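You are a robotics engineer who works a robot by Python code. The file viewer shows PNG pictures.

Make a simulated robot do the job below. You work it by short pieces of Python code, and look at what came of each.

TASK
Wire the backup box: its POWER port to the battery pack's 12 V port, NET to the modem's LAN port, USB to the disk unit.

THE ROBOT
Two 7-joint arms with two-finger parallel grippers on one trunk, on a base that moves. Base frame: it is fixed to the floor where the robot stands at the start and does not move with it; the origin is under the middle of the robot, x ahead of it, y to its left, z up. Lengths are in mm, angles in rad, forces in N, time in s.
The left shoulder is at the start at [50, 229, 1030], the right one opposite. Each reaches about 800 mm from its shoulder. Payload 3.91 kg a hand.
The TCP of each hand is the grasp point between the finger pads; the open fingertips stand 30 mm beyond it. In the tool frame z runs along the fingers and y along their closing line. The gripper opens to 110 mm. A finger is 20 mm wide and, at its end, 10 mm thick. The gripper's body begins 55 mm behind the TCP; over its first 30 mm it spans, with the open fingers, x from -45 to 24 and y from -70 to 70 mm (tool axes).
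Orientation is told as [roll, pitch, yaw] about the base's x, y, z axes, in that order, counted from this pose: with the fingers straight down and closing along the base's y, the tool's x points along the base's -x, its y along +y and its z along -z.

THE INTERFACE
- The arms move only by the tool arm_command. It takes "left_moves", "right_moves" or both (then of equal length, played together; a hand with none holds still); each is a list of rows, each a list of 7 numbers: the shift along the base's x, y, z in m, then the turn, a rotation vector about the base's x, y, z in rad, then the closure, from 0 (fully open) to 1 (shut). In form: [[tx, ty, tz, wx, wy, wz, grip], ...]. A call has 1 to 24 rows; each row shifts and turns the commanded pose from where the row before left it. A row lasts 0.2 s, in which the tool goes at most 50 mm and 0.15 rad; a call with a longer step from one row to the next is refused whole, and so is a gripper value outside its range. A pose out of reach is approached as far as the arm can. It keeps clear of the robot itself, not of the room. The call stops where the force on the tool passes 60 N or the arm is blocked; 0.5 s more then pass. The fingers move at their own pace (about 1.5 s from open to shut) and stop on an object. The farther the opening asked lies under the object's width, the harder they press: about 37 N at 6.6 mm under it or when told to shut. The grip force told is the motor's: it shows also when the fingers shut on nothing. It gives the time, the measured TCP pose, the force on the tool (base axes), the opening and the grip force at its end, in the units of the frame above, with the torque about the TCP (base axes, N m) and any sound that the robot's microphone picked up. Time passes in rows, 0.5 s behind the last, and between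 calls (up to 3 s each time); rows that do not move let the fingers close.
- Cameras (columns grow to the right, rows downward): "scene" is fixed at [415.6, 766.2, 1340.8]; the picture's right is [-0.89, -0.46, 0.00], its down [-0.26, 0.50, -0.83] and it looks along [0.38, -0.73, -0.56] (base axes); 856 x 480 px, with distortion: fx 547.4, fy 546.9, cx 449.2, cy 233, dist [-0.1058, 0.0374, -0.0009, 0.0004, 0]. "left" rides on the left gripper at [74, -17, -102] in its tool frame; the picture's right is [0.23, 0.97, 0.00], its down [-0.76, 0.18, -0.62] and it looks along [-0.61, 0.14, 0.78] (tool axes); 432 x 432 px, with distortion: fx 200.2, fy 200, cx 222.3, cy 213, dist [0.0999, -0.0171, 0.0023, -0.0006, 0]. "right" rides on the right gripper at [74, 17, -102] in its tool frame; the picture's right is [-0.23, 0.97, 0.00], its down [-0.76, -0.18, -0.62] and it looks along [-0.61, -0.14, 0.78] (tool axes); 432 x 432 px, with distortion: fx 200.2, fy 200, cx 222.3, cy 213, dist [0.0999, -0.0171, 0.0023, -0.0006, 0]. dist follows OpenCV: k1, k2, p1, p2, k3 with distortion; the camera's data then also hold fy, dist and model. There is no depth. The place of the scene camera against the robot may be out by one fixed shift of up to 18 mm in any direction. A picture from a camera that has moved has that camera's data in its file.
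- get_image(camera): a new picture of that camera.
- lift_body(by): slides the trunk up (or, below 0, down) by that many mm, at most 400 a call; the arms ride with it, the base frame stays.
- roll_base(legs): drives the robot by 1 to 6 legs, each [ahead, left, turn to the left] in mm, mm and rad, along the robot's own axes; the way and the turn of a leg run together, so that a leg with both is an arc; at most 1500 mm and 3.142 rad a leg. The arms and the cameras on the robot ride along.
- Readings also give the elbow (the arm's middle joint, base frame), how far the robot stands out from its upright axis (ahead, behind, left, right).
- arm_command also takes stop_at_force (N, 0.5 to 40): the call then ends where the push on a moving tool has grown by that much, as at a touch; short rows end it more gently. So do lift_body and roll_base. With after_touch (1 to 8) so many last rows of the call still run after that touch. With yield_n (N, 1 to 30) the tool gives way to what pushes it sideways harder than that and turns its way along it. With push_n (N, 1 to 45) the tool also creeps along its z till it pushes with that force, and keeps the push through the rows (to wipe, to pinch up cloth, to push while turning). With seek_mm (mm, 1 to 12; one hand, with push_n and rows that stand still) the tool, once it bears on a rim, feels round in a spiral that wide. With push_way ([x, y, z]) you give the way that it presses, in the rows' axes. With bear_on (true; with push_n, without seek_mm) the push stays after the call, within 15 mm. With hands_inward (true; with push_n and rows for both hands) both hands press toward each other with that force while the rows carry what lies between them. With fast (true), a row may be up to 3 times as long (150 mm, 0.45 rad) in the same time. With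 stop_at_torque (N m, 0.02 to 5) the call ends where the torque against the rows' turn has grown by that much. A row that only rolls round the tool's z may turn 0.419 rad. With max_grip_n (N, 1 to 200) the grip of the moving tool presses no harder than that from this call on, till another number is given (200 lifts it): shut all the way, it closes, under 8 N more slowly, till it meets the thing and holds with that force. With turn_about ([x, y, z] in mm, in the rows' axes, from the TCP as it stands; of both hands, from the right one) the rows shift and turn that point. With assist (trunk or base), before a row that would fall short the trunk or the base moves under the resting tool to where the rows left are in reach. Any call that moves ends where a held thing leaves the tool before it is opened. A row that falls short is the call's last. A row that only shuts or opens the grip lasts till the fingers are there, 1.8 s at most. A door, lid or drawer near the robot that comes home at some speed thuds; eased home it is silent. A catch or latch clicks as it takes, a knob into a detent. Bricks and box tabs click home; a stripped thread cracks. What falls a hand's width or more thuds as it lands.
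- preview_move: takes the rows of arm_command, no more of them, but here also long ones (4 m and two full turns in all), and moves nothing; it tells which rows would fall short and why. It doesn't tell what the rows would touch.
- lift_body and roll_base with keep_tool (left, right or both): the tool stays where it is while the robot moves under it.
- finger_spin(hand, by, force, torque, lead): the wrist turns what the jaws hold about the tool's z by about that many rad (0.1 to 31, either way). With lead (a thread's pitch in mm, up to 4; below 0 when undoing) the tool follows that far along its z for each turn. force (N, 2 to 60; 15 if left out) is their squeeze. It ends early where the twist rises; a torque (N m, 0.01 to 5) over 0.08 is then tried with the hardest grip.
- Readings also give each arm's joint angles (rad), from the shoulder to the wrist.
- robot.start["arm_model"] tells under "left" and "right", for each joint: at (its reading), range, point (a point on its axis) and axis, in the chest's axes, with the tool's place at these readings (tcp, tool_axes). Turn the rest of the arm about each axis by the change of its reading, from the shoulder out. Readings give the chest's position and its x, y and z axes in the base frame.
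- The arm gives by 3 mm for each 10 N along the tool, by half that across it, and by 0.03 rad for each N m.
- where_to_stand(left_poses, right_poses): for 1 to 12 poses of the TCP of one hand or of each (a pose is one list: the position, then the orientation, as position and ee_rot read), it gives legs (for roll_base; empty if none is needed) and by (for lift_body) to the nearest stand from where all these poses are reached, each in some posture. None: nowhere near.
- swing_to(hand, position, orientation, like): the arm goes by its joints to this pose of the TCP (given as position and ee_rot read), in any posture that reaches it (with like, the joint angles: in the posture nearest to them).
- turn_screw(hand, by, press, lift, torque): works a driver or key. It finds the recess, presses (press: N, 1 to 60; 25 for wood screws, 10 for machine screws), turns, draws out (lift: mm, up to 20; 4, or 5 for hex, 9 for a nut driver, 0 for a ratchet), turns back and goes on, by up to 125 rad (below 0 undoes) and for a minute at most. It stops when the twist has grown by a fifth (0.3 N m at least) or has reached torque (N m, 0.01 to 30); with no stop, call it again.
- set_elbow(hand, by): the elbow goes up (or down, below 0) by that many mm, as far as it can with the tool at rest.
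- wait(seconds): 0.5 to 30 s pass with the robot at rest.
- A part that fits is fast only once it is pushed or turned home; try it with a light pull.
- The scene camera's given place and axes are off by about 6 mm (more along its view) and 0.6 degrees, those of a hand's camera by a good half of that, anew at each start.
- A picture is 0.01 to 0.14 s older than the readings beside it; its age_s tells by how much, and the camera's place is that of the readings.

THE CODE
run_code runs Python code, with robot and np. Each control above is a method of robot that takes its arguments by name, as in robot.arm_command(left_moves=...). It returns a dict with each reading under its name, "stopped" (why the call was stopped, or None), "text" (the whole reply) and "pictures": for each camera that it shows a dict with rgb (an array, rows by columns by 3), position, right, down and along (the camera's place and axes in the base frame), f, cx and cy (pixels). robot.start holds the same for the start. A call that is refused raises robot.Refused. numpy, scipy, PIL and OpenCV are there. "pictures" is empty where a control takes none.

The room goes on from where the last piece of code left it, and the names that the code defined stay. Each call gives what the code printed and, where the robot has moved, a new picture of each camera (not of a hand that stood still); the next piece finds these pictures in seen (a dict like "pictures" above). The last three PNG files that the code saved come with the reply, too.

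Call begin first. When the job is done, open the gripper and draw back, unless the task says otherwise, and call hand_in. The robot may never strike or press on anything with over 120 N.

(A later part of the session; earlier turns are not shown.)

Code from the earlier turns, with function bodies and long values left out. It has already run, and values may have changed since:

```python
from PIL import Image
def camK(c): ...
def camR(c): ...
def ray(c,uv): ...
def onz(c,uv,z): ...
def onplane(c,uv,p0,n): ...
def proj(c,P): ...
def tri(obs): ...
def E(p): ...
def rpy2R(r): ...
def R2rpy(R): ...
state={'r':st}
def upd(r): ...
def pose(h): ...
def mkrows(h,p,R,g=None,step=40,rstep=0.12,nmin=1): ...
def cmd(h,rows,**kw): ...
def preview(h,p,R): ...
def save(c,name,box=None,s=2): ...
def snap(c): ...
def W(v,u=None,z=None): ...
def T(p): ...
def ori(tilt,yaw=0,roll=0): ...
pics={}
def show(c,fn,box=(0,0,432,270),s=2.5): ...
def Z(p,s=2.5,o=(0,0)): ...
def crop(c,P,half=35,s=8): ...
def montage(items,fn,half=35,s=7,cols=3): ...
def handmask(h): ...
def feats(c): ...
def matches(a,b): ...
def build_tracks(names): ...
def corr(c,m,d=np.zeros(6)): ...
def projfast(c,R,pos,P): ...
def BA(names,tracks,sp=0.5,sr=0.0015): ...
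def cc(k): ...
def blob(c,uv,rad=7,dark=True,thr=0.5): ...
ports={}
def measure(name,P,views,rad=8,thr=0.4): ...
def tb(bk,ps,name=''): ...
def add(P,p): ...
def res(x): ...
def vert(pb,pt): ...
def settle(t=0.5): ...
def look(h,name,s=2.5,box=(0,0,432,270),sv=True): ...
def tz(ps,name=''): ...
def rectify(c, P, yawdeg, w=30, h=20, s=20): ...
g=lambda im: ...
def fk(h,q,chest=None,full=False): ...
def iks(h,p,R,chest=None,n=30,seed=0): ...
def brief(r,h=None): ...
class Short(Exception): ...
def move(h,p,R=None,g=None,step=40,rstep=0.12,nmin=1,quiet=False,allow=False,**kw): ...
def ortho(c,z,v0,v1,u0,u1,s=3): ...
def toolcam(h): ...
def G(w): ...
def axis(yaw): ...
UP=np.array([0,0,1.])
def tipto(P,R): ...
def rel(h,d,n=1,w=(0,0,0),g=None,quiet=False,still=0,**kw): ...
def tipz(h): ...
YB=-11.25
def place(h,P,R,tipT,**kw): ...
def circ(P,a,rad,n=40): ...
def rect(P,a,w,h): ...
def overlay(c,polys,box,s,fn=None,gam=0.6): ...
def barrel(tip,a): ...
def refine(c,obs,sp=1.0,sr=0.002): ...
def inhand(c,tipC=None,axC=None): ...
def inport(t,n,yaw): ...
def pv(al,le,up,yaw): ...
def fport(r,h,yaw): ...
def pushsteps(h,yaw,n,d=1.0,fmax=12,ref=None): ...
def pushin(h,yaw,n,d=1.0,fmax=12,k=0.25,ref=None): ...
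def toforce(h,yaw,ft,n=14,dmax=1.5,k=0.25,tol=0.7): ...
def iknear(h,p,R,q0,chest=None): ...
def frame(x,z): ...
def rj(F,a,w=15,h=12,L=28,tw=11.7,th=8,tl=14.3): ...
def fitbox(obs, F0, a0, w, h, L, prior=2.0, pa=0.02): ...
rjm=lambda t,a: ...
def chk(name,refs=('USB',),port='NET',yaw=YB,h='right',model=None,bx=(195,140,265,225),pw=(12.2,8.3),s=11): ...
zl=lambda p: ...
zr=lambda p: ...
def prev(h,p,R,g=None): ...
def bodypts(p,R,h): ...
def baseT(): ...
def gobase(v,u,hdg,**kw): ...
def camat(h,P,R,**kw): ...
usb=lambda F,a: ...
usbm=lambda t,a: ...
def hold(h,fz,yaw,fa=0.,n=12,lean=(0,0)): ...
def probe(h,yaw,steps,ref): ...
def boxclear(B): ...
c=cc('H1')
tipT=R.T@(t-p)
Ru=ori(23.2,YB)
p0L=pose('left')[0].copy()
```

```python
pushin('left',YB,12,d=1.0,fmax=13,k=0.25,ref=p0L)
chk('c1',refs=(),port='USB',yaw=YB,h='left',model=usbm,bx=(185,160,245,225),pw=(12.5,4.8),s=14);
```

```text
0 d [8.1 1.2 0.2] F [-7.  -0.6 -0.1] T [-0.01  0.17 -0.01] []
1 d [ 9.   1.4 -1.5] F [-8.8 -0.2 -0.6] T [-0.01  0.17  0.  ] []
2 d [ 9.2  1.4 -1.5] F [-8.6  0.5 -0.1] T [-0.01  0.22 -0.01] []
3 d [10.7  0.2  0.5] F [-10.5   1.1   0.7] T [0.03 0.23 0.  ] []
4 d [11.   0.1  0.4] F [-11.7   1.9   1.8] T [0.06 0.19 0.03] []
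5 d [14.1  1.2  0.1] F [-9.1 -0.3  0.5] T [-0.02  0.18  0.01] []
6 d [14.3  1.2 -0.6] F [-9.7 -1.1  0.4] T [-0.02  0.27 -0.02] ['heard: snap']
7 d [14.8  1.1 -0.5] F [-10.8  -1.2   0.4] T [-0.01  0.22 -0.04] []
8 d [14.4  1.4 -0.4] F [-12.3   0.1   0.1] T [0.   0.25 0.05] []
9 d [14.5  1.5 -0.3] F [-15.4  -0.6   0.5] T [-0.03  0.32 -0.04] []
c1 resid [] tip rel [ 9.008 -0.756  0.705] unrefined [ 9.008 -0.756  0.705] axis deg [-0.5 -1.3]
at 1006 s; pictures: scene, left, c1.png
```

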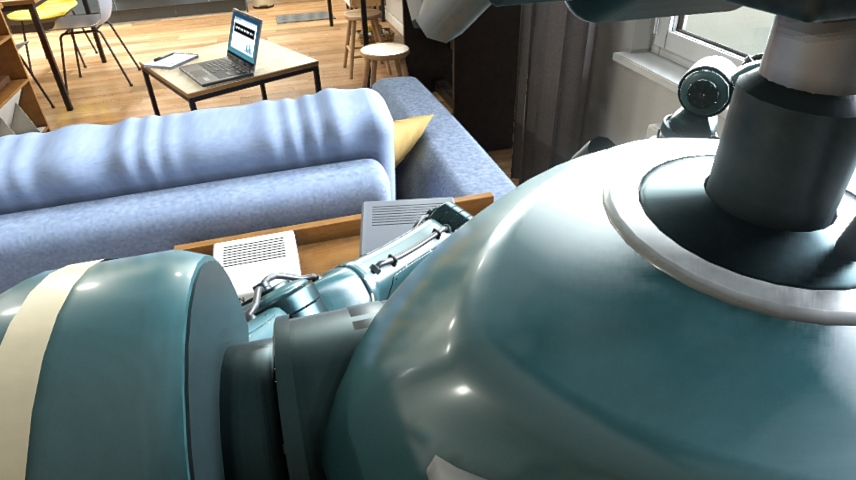

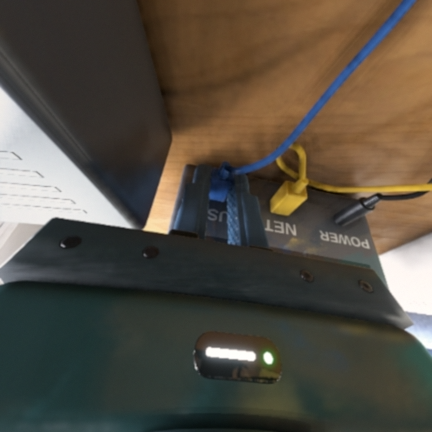

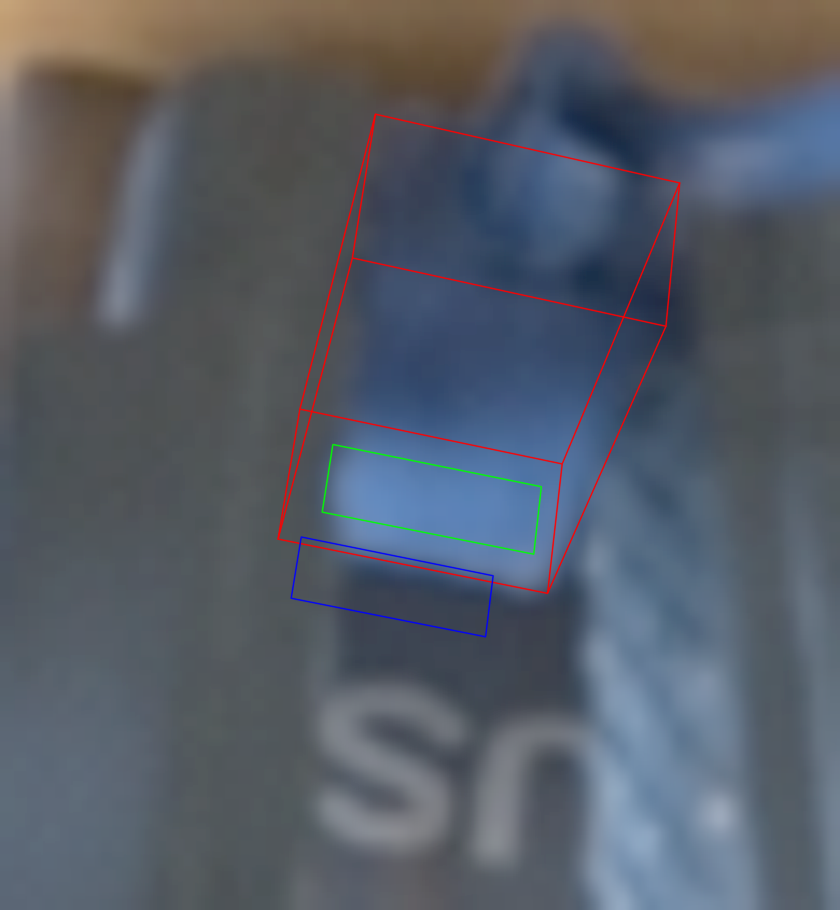

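```python
toforce('left',YB,2.5,n=12,tol=0.9); toforce('left',YB,-5,n=6,tol=1.0); toforce('left',YB,-0.5,n=5,tol=1.0)
q=pose('left')[0]-p0L; print(np.round([q@axis(YB),q@axis(YB+90),q[2]],1))
rel('left',[0,0,0],n=4,g=G(26))
look('left','U2',s=6,box=(160,120,300,240))
rel('left',pv(-3,0,20,YB),n=4)
rel('left',pv(-20,0,35,YB),n=4)
look('left','U3',s=4,box=(130,60,380,250));
```

```text
[(-0.1, [-11.8, 1.2, 0.7]), (-0.1, [-7.4, -0.4, 0.0]), (-0.2, [-4.0, -1.1, 1.1]), (-0.3, [2.2, -1.6, 0.3])]
[(0.1, [-3.1, 0.5, 0.2]), (0.2, [-5.8, 0.3, 0.9])]
[(-0.1, [-3.4, -0.5, 0.1]), (-0.2, [3.7, -2.4, -3.1]), (-0.1, [-2.9, 1.7, 0.5]), (-0.2, [-0.3, 1.3, 0.0])]
[14.2  1.2 -0.6]
left t 1021.8 vuz [155.4 236.7 754.7] roll/tilt/yaw [ -0.3  23.3 -11.1] F [ 0.5 -0.2 -0.8] T [0.01 0.02 0.04] w 25.5 ff 0.1 stop None
left t 1023.4 vuz [153.2 237.2 775. ] roll/tilt/yaw [ -0.2  23.2 -11.1] F [ 0.6  0.3 -0.4] T [ 0.01  0.02 -0.01] w 25.5 ff 0.0 stop None
left t 1024.7 vuz [133.8 240.  811. ] roll/tilt/yaw [ -0.3  23.2 -11.1] F [ 0.6 -0.8  0.2] T [ 0.   -0.01  0.02] w 25.5 ff 0.0 stop None
at 1025 s; pictures: scene, left, U2.png, U3.png
```

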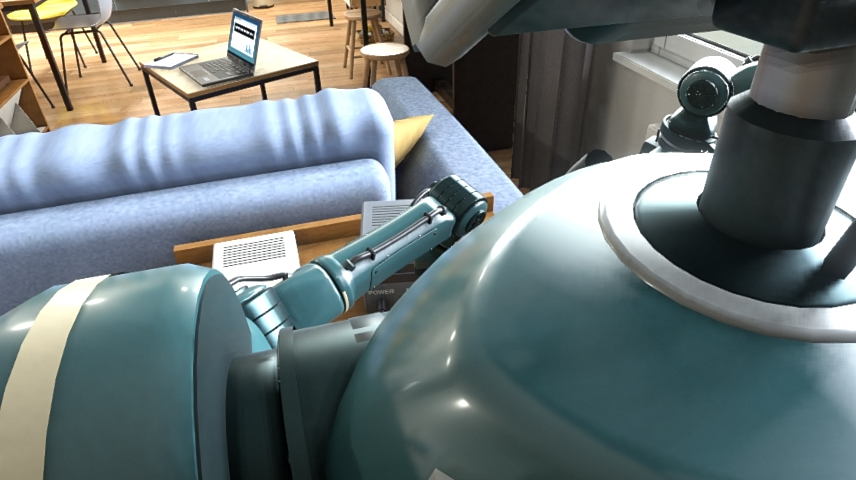

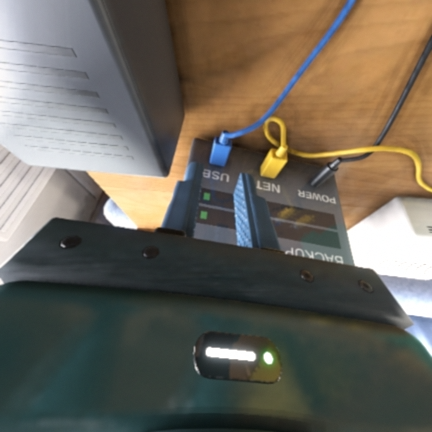

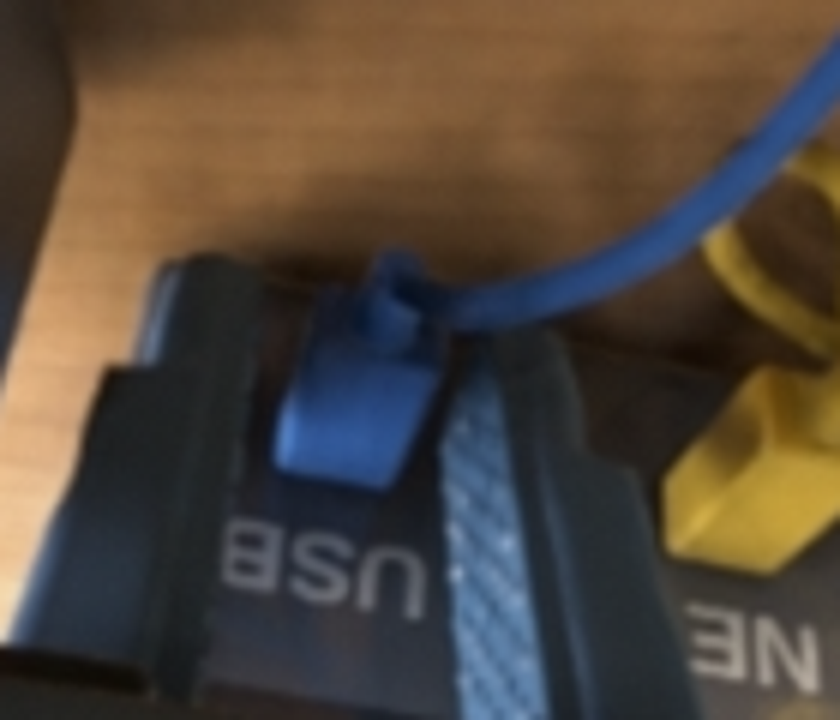

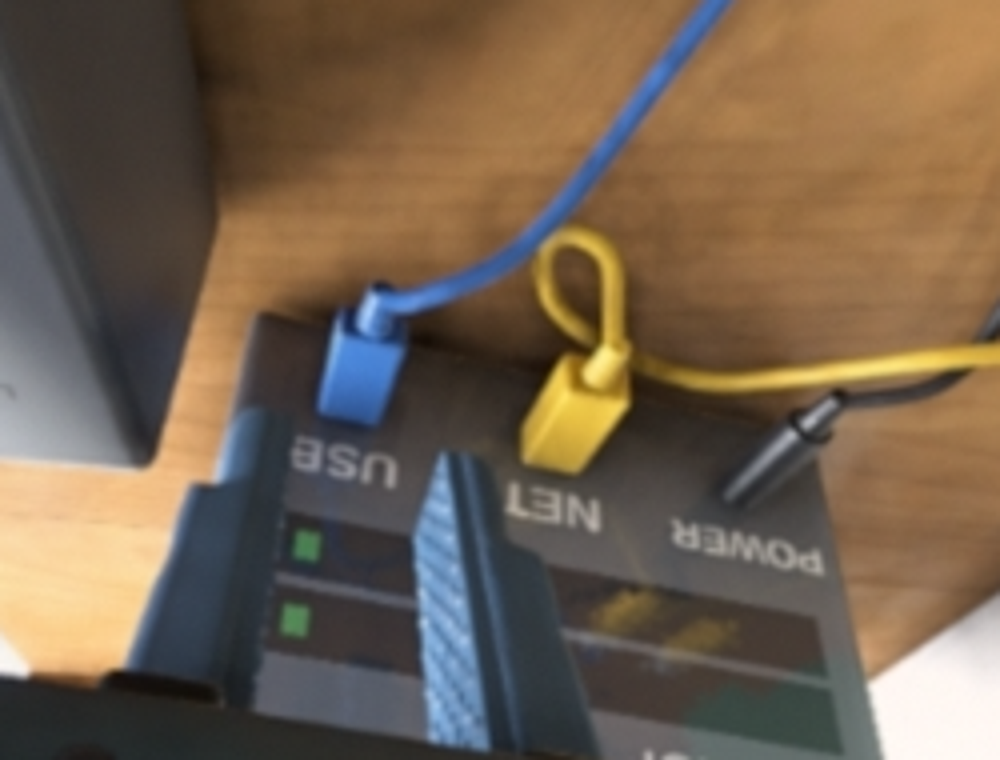

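```python
move('left',W(110,290,900),ori(10,-11),g=0.0,step=30)
camat('left',W(150,290,985),ori(-3,-11),step=30)
look('left','F1',sv=False); c=cc('F1'); Image.fromarray(ortho(c,732,130,240,190,380,5)).save('o1.png')
move('left',W(60,480,900),ori(0,-10),step=30)
camat('left',W(-35,500,950),ori(-3,-10),step=30)
look('left','F2',sv=False); c=cc('F2'); Image.fromarray(ortho(c,732,-50,60,450,640,5)).save('o2.png')
move('right',W(10,100,900),ori(0,0),step=30)
camat('right',W(-60,150,950),ori(-3,0),step=30)
look('right','F3',sv=False); c=cc('F3'); Image.fromarray(ortho(c,730,-80,30,70,260,5)).save('o3.png')
```

```text
left t 1026.4 vuz [109.1 291.4 900.6] roll/tilt/yaw [ -0.1  10.3 -11.4] F [-0.6 -0.1  0.2] T [ 0.01 -0.01 -0.01] w 109.6 ff 0.1 stop None
Traceback (most recent call last):
  File "code164", line 3, in <module>
    camat('left',W(150,290,985),ori(-3,-11),step=30)
    ~~~~~^^^^^^^^^^^^^^^^^^^^^^^^^^^^^^^^^^^^^^^^^^^
  File "code116", line 2, in camat
    def camat(h,P,R,**kw): return move(h,np.array(P)-R@np.array([74,17 if h=='right' else -17,-102.]),R,**kw)
                                  ~~~~^^^^^^^^^^^^^^^^^^^^^^^^^^^^^^^^^^^^^^^^^^^^^^^^^^^^^^^^^^^^^^^^^^^^^^^
  File "code27", line 7, in move
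    if 'every row is in reach' not in pv: raise Short(pv)
                                          ^^^^^^^^^^^^^^^
Short: left hand would fall short: row 4 (row 4: the arm is stretched; short by 27.0 mm and 0.052 rad; no clear posture reaches the last pose from here; it does with the base 100.0 mm ahead and 0.0 to the left; it does with the tool turned by [-0.436, -0.297, 0.0] rad about the base axes; with assist the robot looks for a place from which the rows are in reach)
at 1026 s; pictures: scene, left
```

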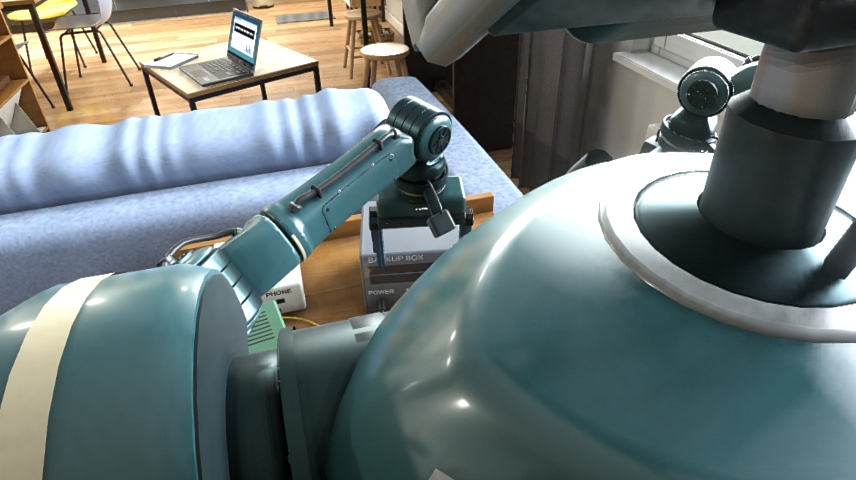

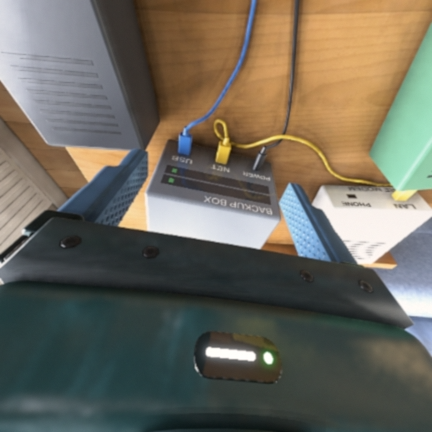

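```python
move('left',W(60,480,900),ori(0,-10),step=30)
camat('left',W(-35,500,950),ori(-3,-10),step=30)
look('left','F2',sv=False); c=cc('F2'); Image.fromarray(ortho(c,732,-50,60,450,640,5)).save('o2.png')
move('left',W(40,590,930),ori(10,0),step=30)
move('right',W(10,100,900),ori(0,0),step=30)
camat('right',W(-60,150,950),ori(-3,0),step=30)
look('right','F3',sv=False); c=cc('F3'); Image.fromarray(ortho(c,730,-80,30,70,260,5)).save('o3.png')
move('right',W(100,220,900),ori(3,-5),step=30)
camat('right',W(125,285,985),ori(3,-11),step=30)
look('right','F1',sv=False); c=cc('F1'); Image.fromarray(ortho(c,732,130,240,190,380,5)).save('o1.png')
```

```text
left t 1028.1 vuz [ 59.1 480.3 899. ] roll/tilt/yaw [-0.1 -0.2 -9.7] F [-0.2  0.6  0.6] T [-0.04 -0.03 -0.01] w 109.6 ff 0.1 stop None
left t 1029.1 vuz [ 36.  503.5 844.1] roll/tilt/yaw [  0.   -2.9 -10.2] F [-1.2 -0.1  0. ] T [-0.05  0.02 -0.01] w 109.6 ff 0.1 stop None
left t 1031.1 vuz [ 41.5 590.2 931.7] roll/tilt/yaw [ 0.2  9.6 -0.2] F [-0.3 -0.3  0.4] T [ 0.01 -0.02 -0.02] w 109.6 ff 0.0 stop None
right t 1032.6 vuz [ 11.7  99.9 899.9] roll/tilt/yaw [ 0.1 -0.1 -0.1] F [-0.8  1.3  0.2] T [-0.01 -0.    0.02] w 109.5 ff 0.1 stop None
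right t 1033.8 vuz [  6.2 134.6 844.2] roll/tilt/yaw [ 0.2 -2.8 -0. ] F [-0.2  0.2  0.1] T [-0.01 -0.02  0.01] w 109.5 ff 0.0 stop None
right t 1035.7 vuz [102.2 219.1 902.3] roll/tilt/yaw [-0.3  2.8 -4.7] F [ 0.2 -0.1  0. ] T [-0.01  0.01  0.  ] w 109.5 ff 0.1 stop None
right t 1036.9 vuz [198.6 253.7 886.3] roll/tilt/yaw [  0.    2.6 -10.9] F [-0.4 -0.7  0.7] T [ 0.01 -0.04  0.02] w 109.5 ff 0.1 stop None
at 1037 s; pictures: scene, right, left, o2.png, o3.png, o1.png
```

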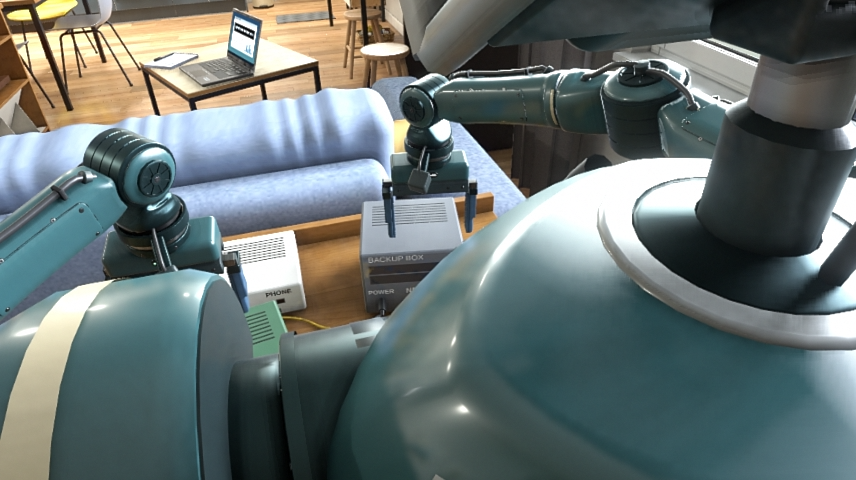

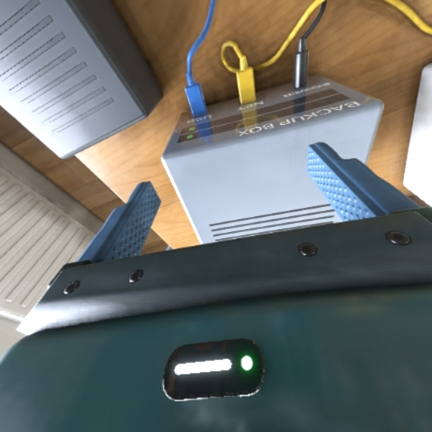

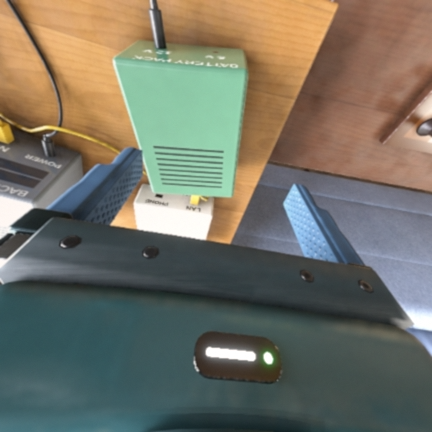

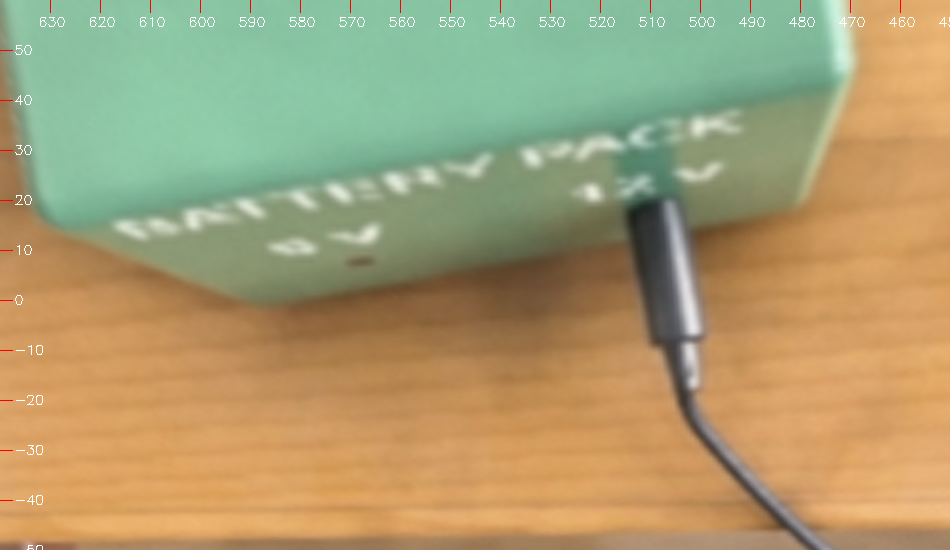

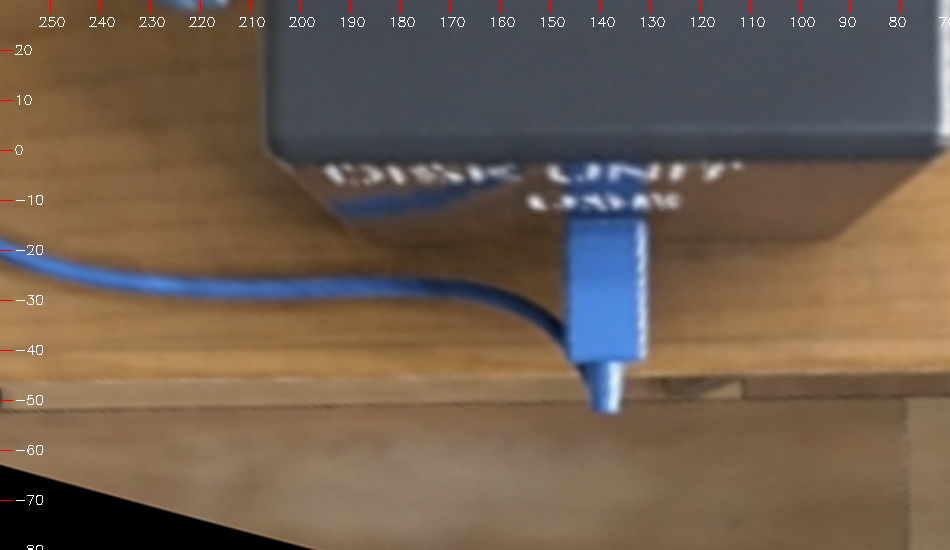

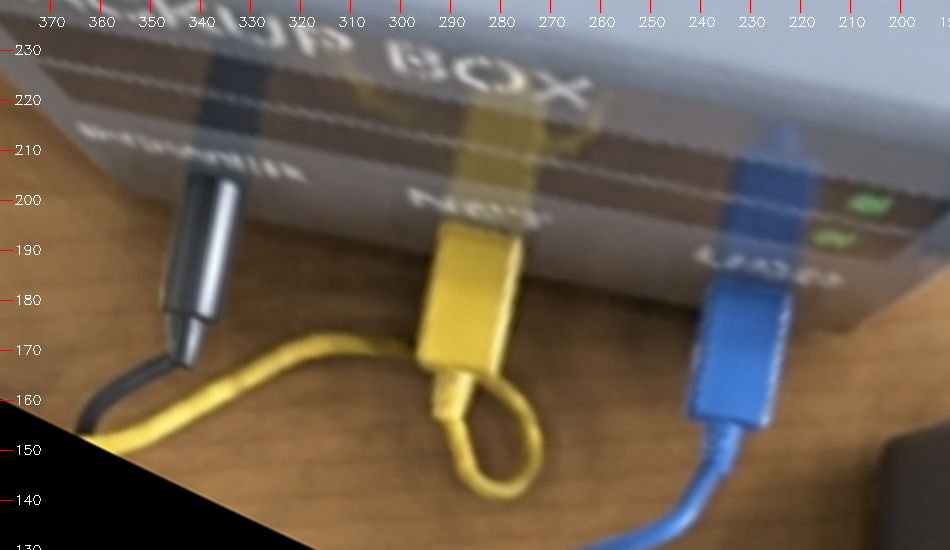

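```python
move('right',W(40,120,980),ori(12,0),step=30)
camat('left',W(150,575,975),ori(3,0),step=30)
look('left','F4',sv=False); c=cc('F4'); Image.fromarray(ortho(c,733,180,290,450,640,5)).save('o1.png')
move('left',W(40,480,980),ori(12,0),step=30)
r=upd(robot.roll_base(legs=[[-130,0,0]])); print(r['stopped'])
settle(3)
for h in ('left','right'): brief(state['r'],h)
look('left','F5',sv=False); c=cc('F5'); Image.fromarray(ortho(c,715,-130,330,50,700,1.6)).save('o2.png')
print([l for l in state['r']['text'].split('\n') if 'heard' in l])
```

```text
right t 1039.5 vuz [ 41.4 119.4 978.5] roll/tilt/yaw [ 0.1 12.2 -0.3] F [ 0.1 -0.8  0.3] T [-0.01  0.01  0.01] w 109.5 ff 0.0 stop None
left t 1041.3 vuz [229.3 592.1 877.2] roll/tilt/yaw [-0.2  3.  -0. ] F [-0.1 -0.  -1. ] T [ 0.01 -0.02  0.01] w 109.6 ff 0.1 stop None
left t 1044.0 vuz [ 40.  480.8 981.4] roll/tilt/yaw [ 0.3 11.7  0.3] F [-0.1 -0.1  0.2] T [-0.03 -0.01  0.02] w 109.6 ff 0.1 stop None
None
left t 1048.5 vuz [-88.6 479.5 981.1] roll/tilt/yaw [ 0.3 11.6  0.1] F [ 0.1  0.  -0.7] T [ 0.01 -0.02  0.  ] w 109.6 ff 0.0 stop None
right t 1048.5 vuz [-90.2 119.4 978.7] roll/tilt/yaw [ 0.1 12.2 -0.3] F [-0.1 -0.2  0.8] T [-0.    0.01  0.02] w 109.5 ff 0.1 stop None
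[]
at 1049 s; pictures: scene, right, left, o1.png, o2.png
```

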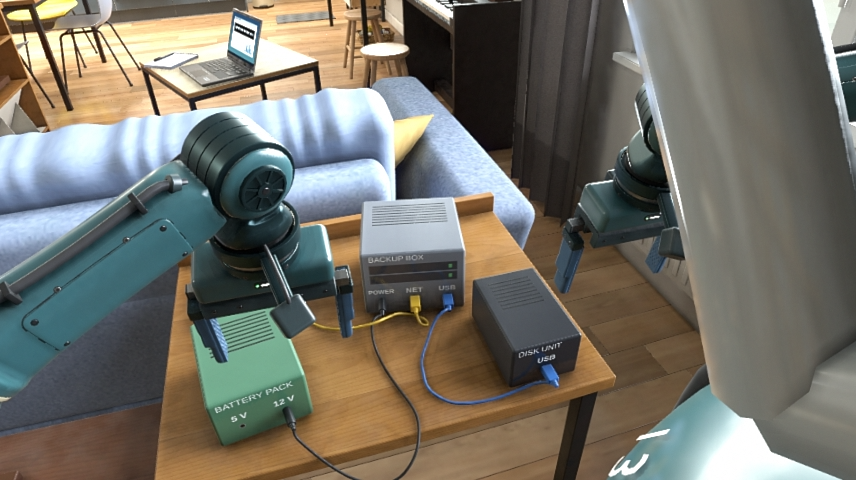

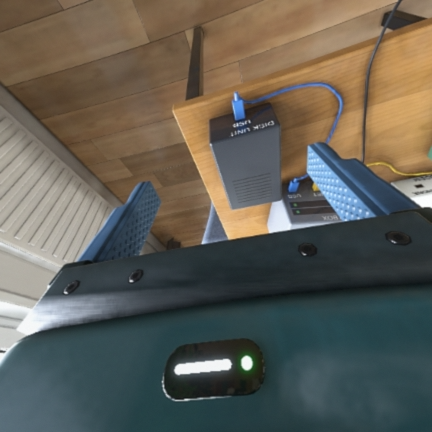

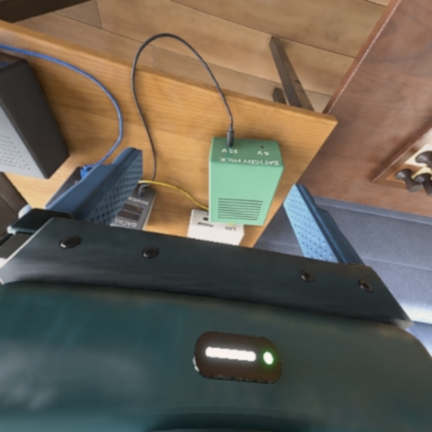

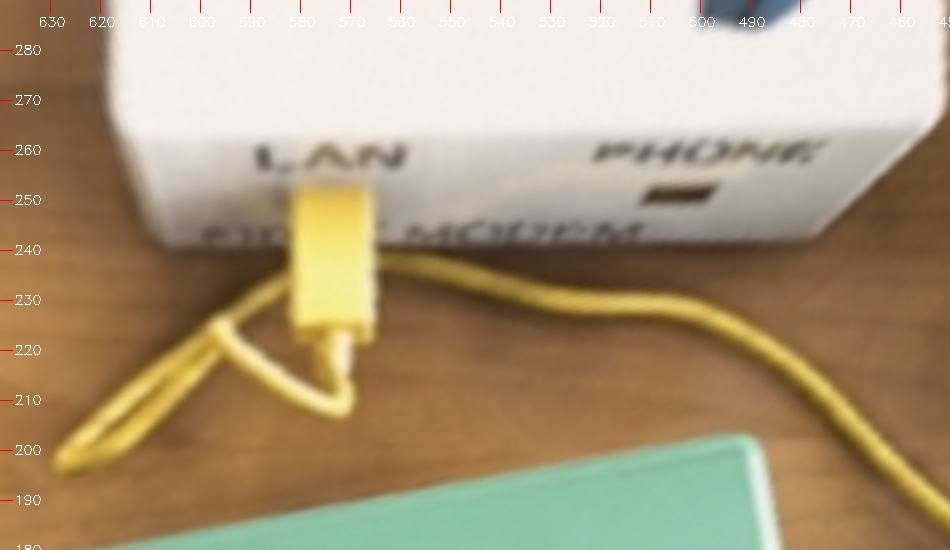

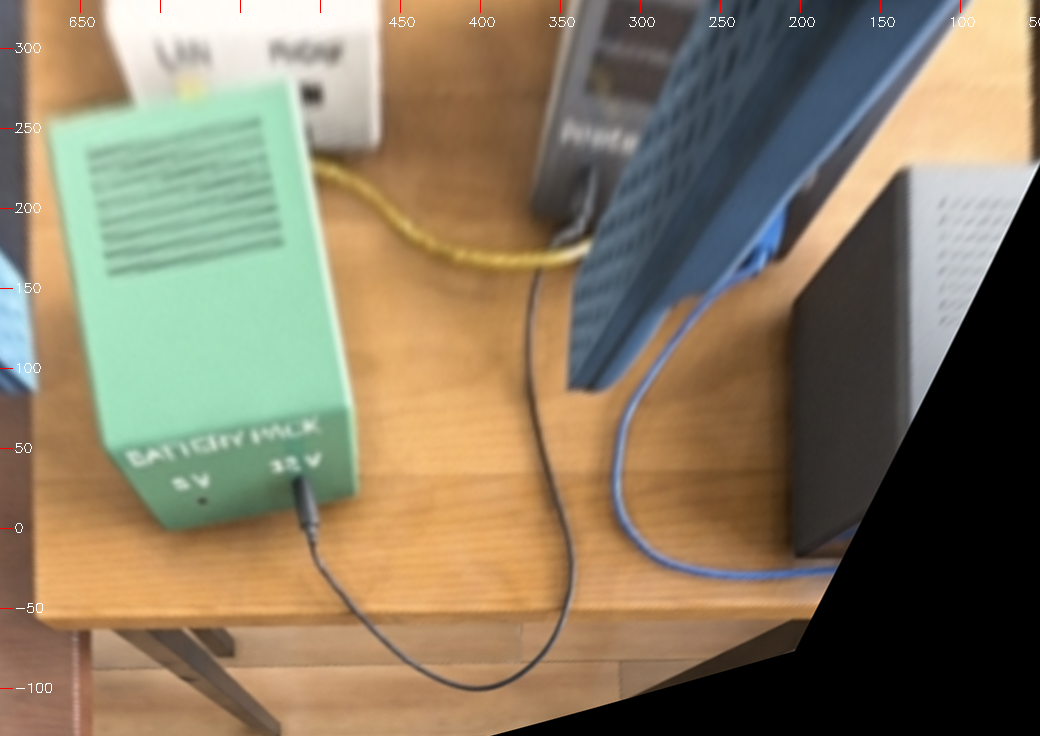

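Request:
hand_in()

```text
Handed in.
```

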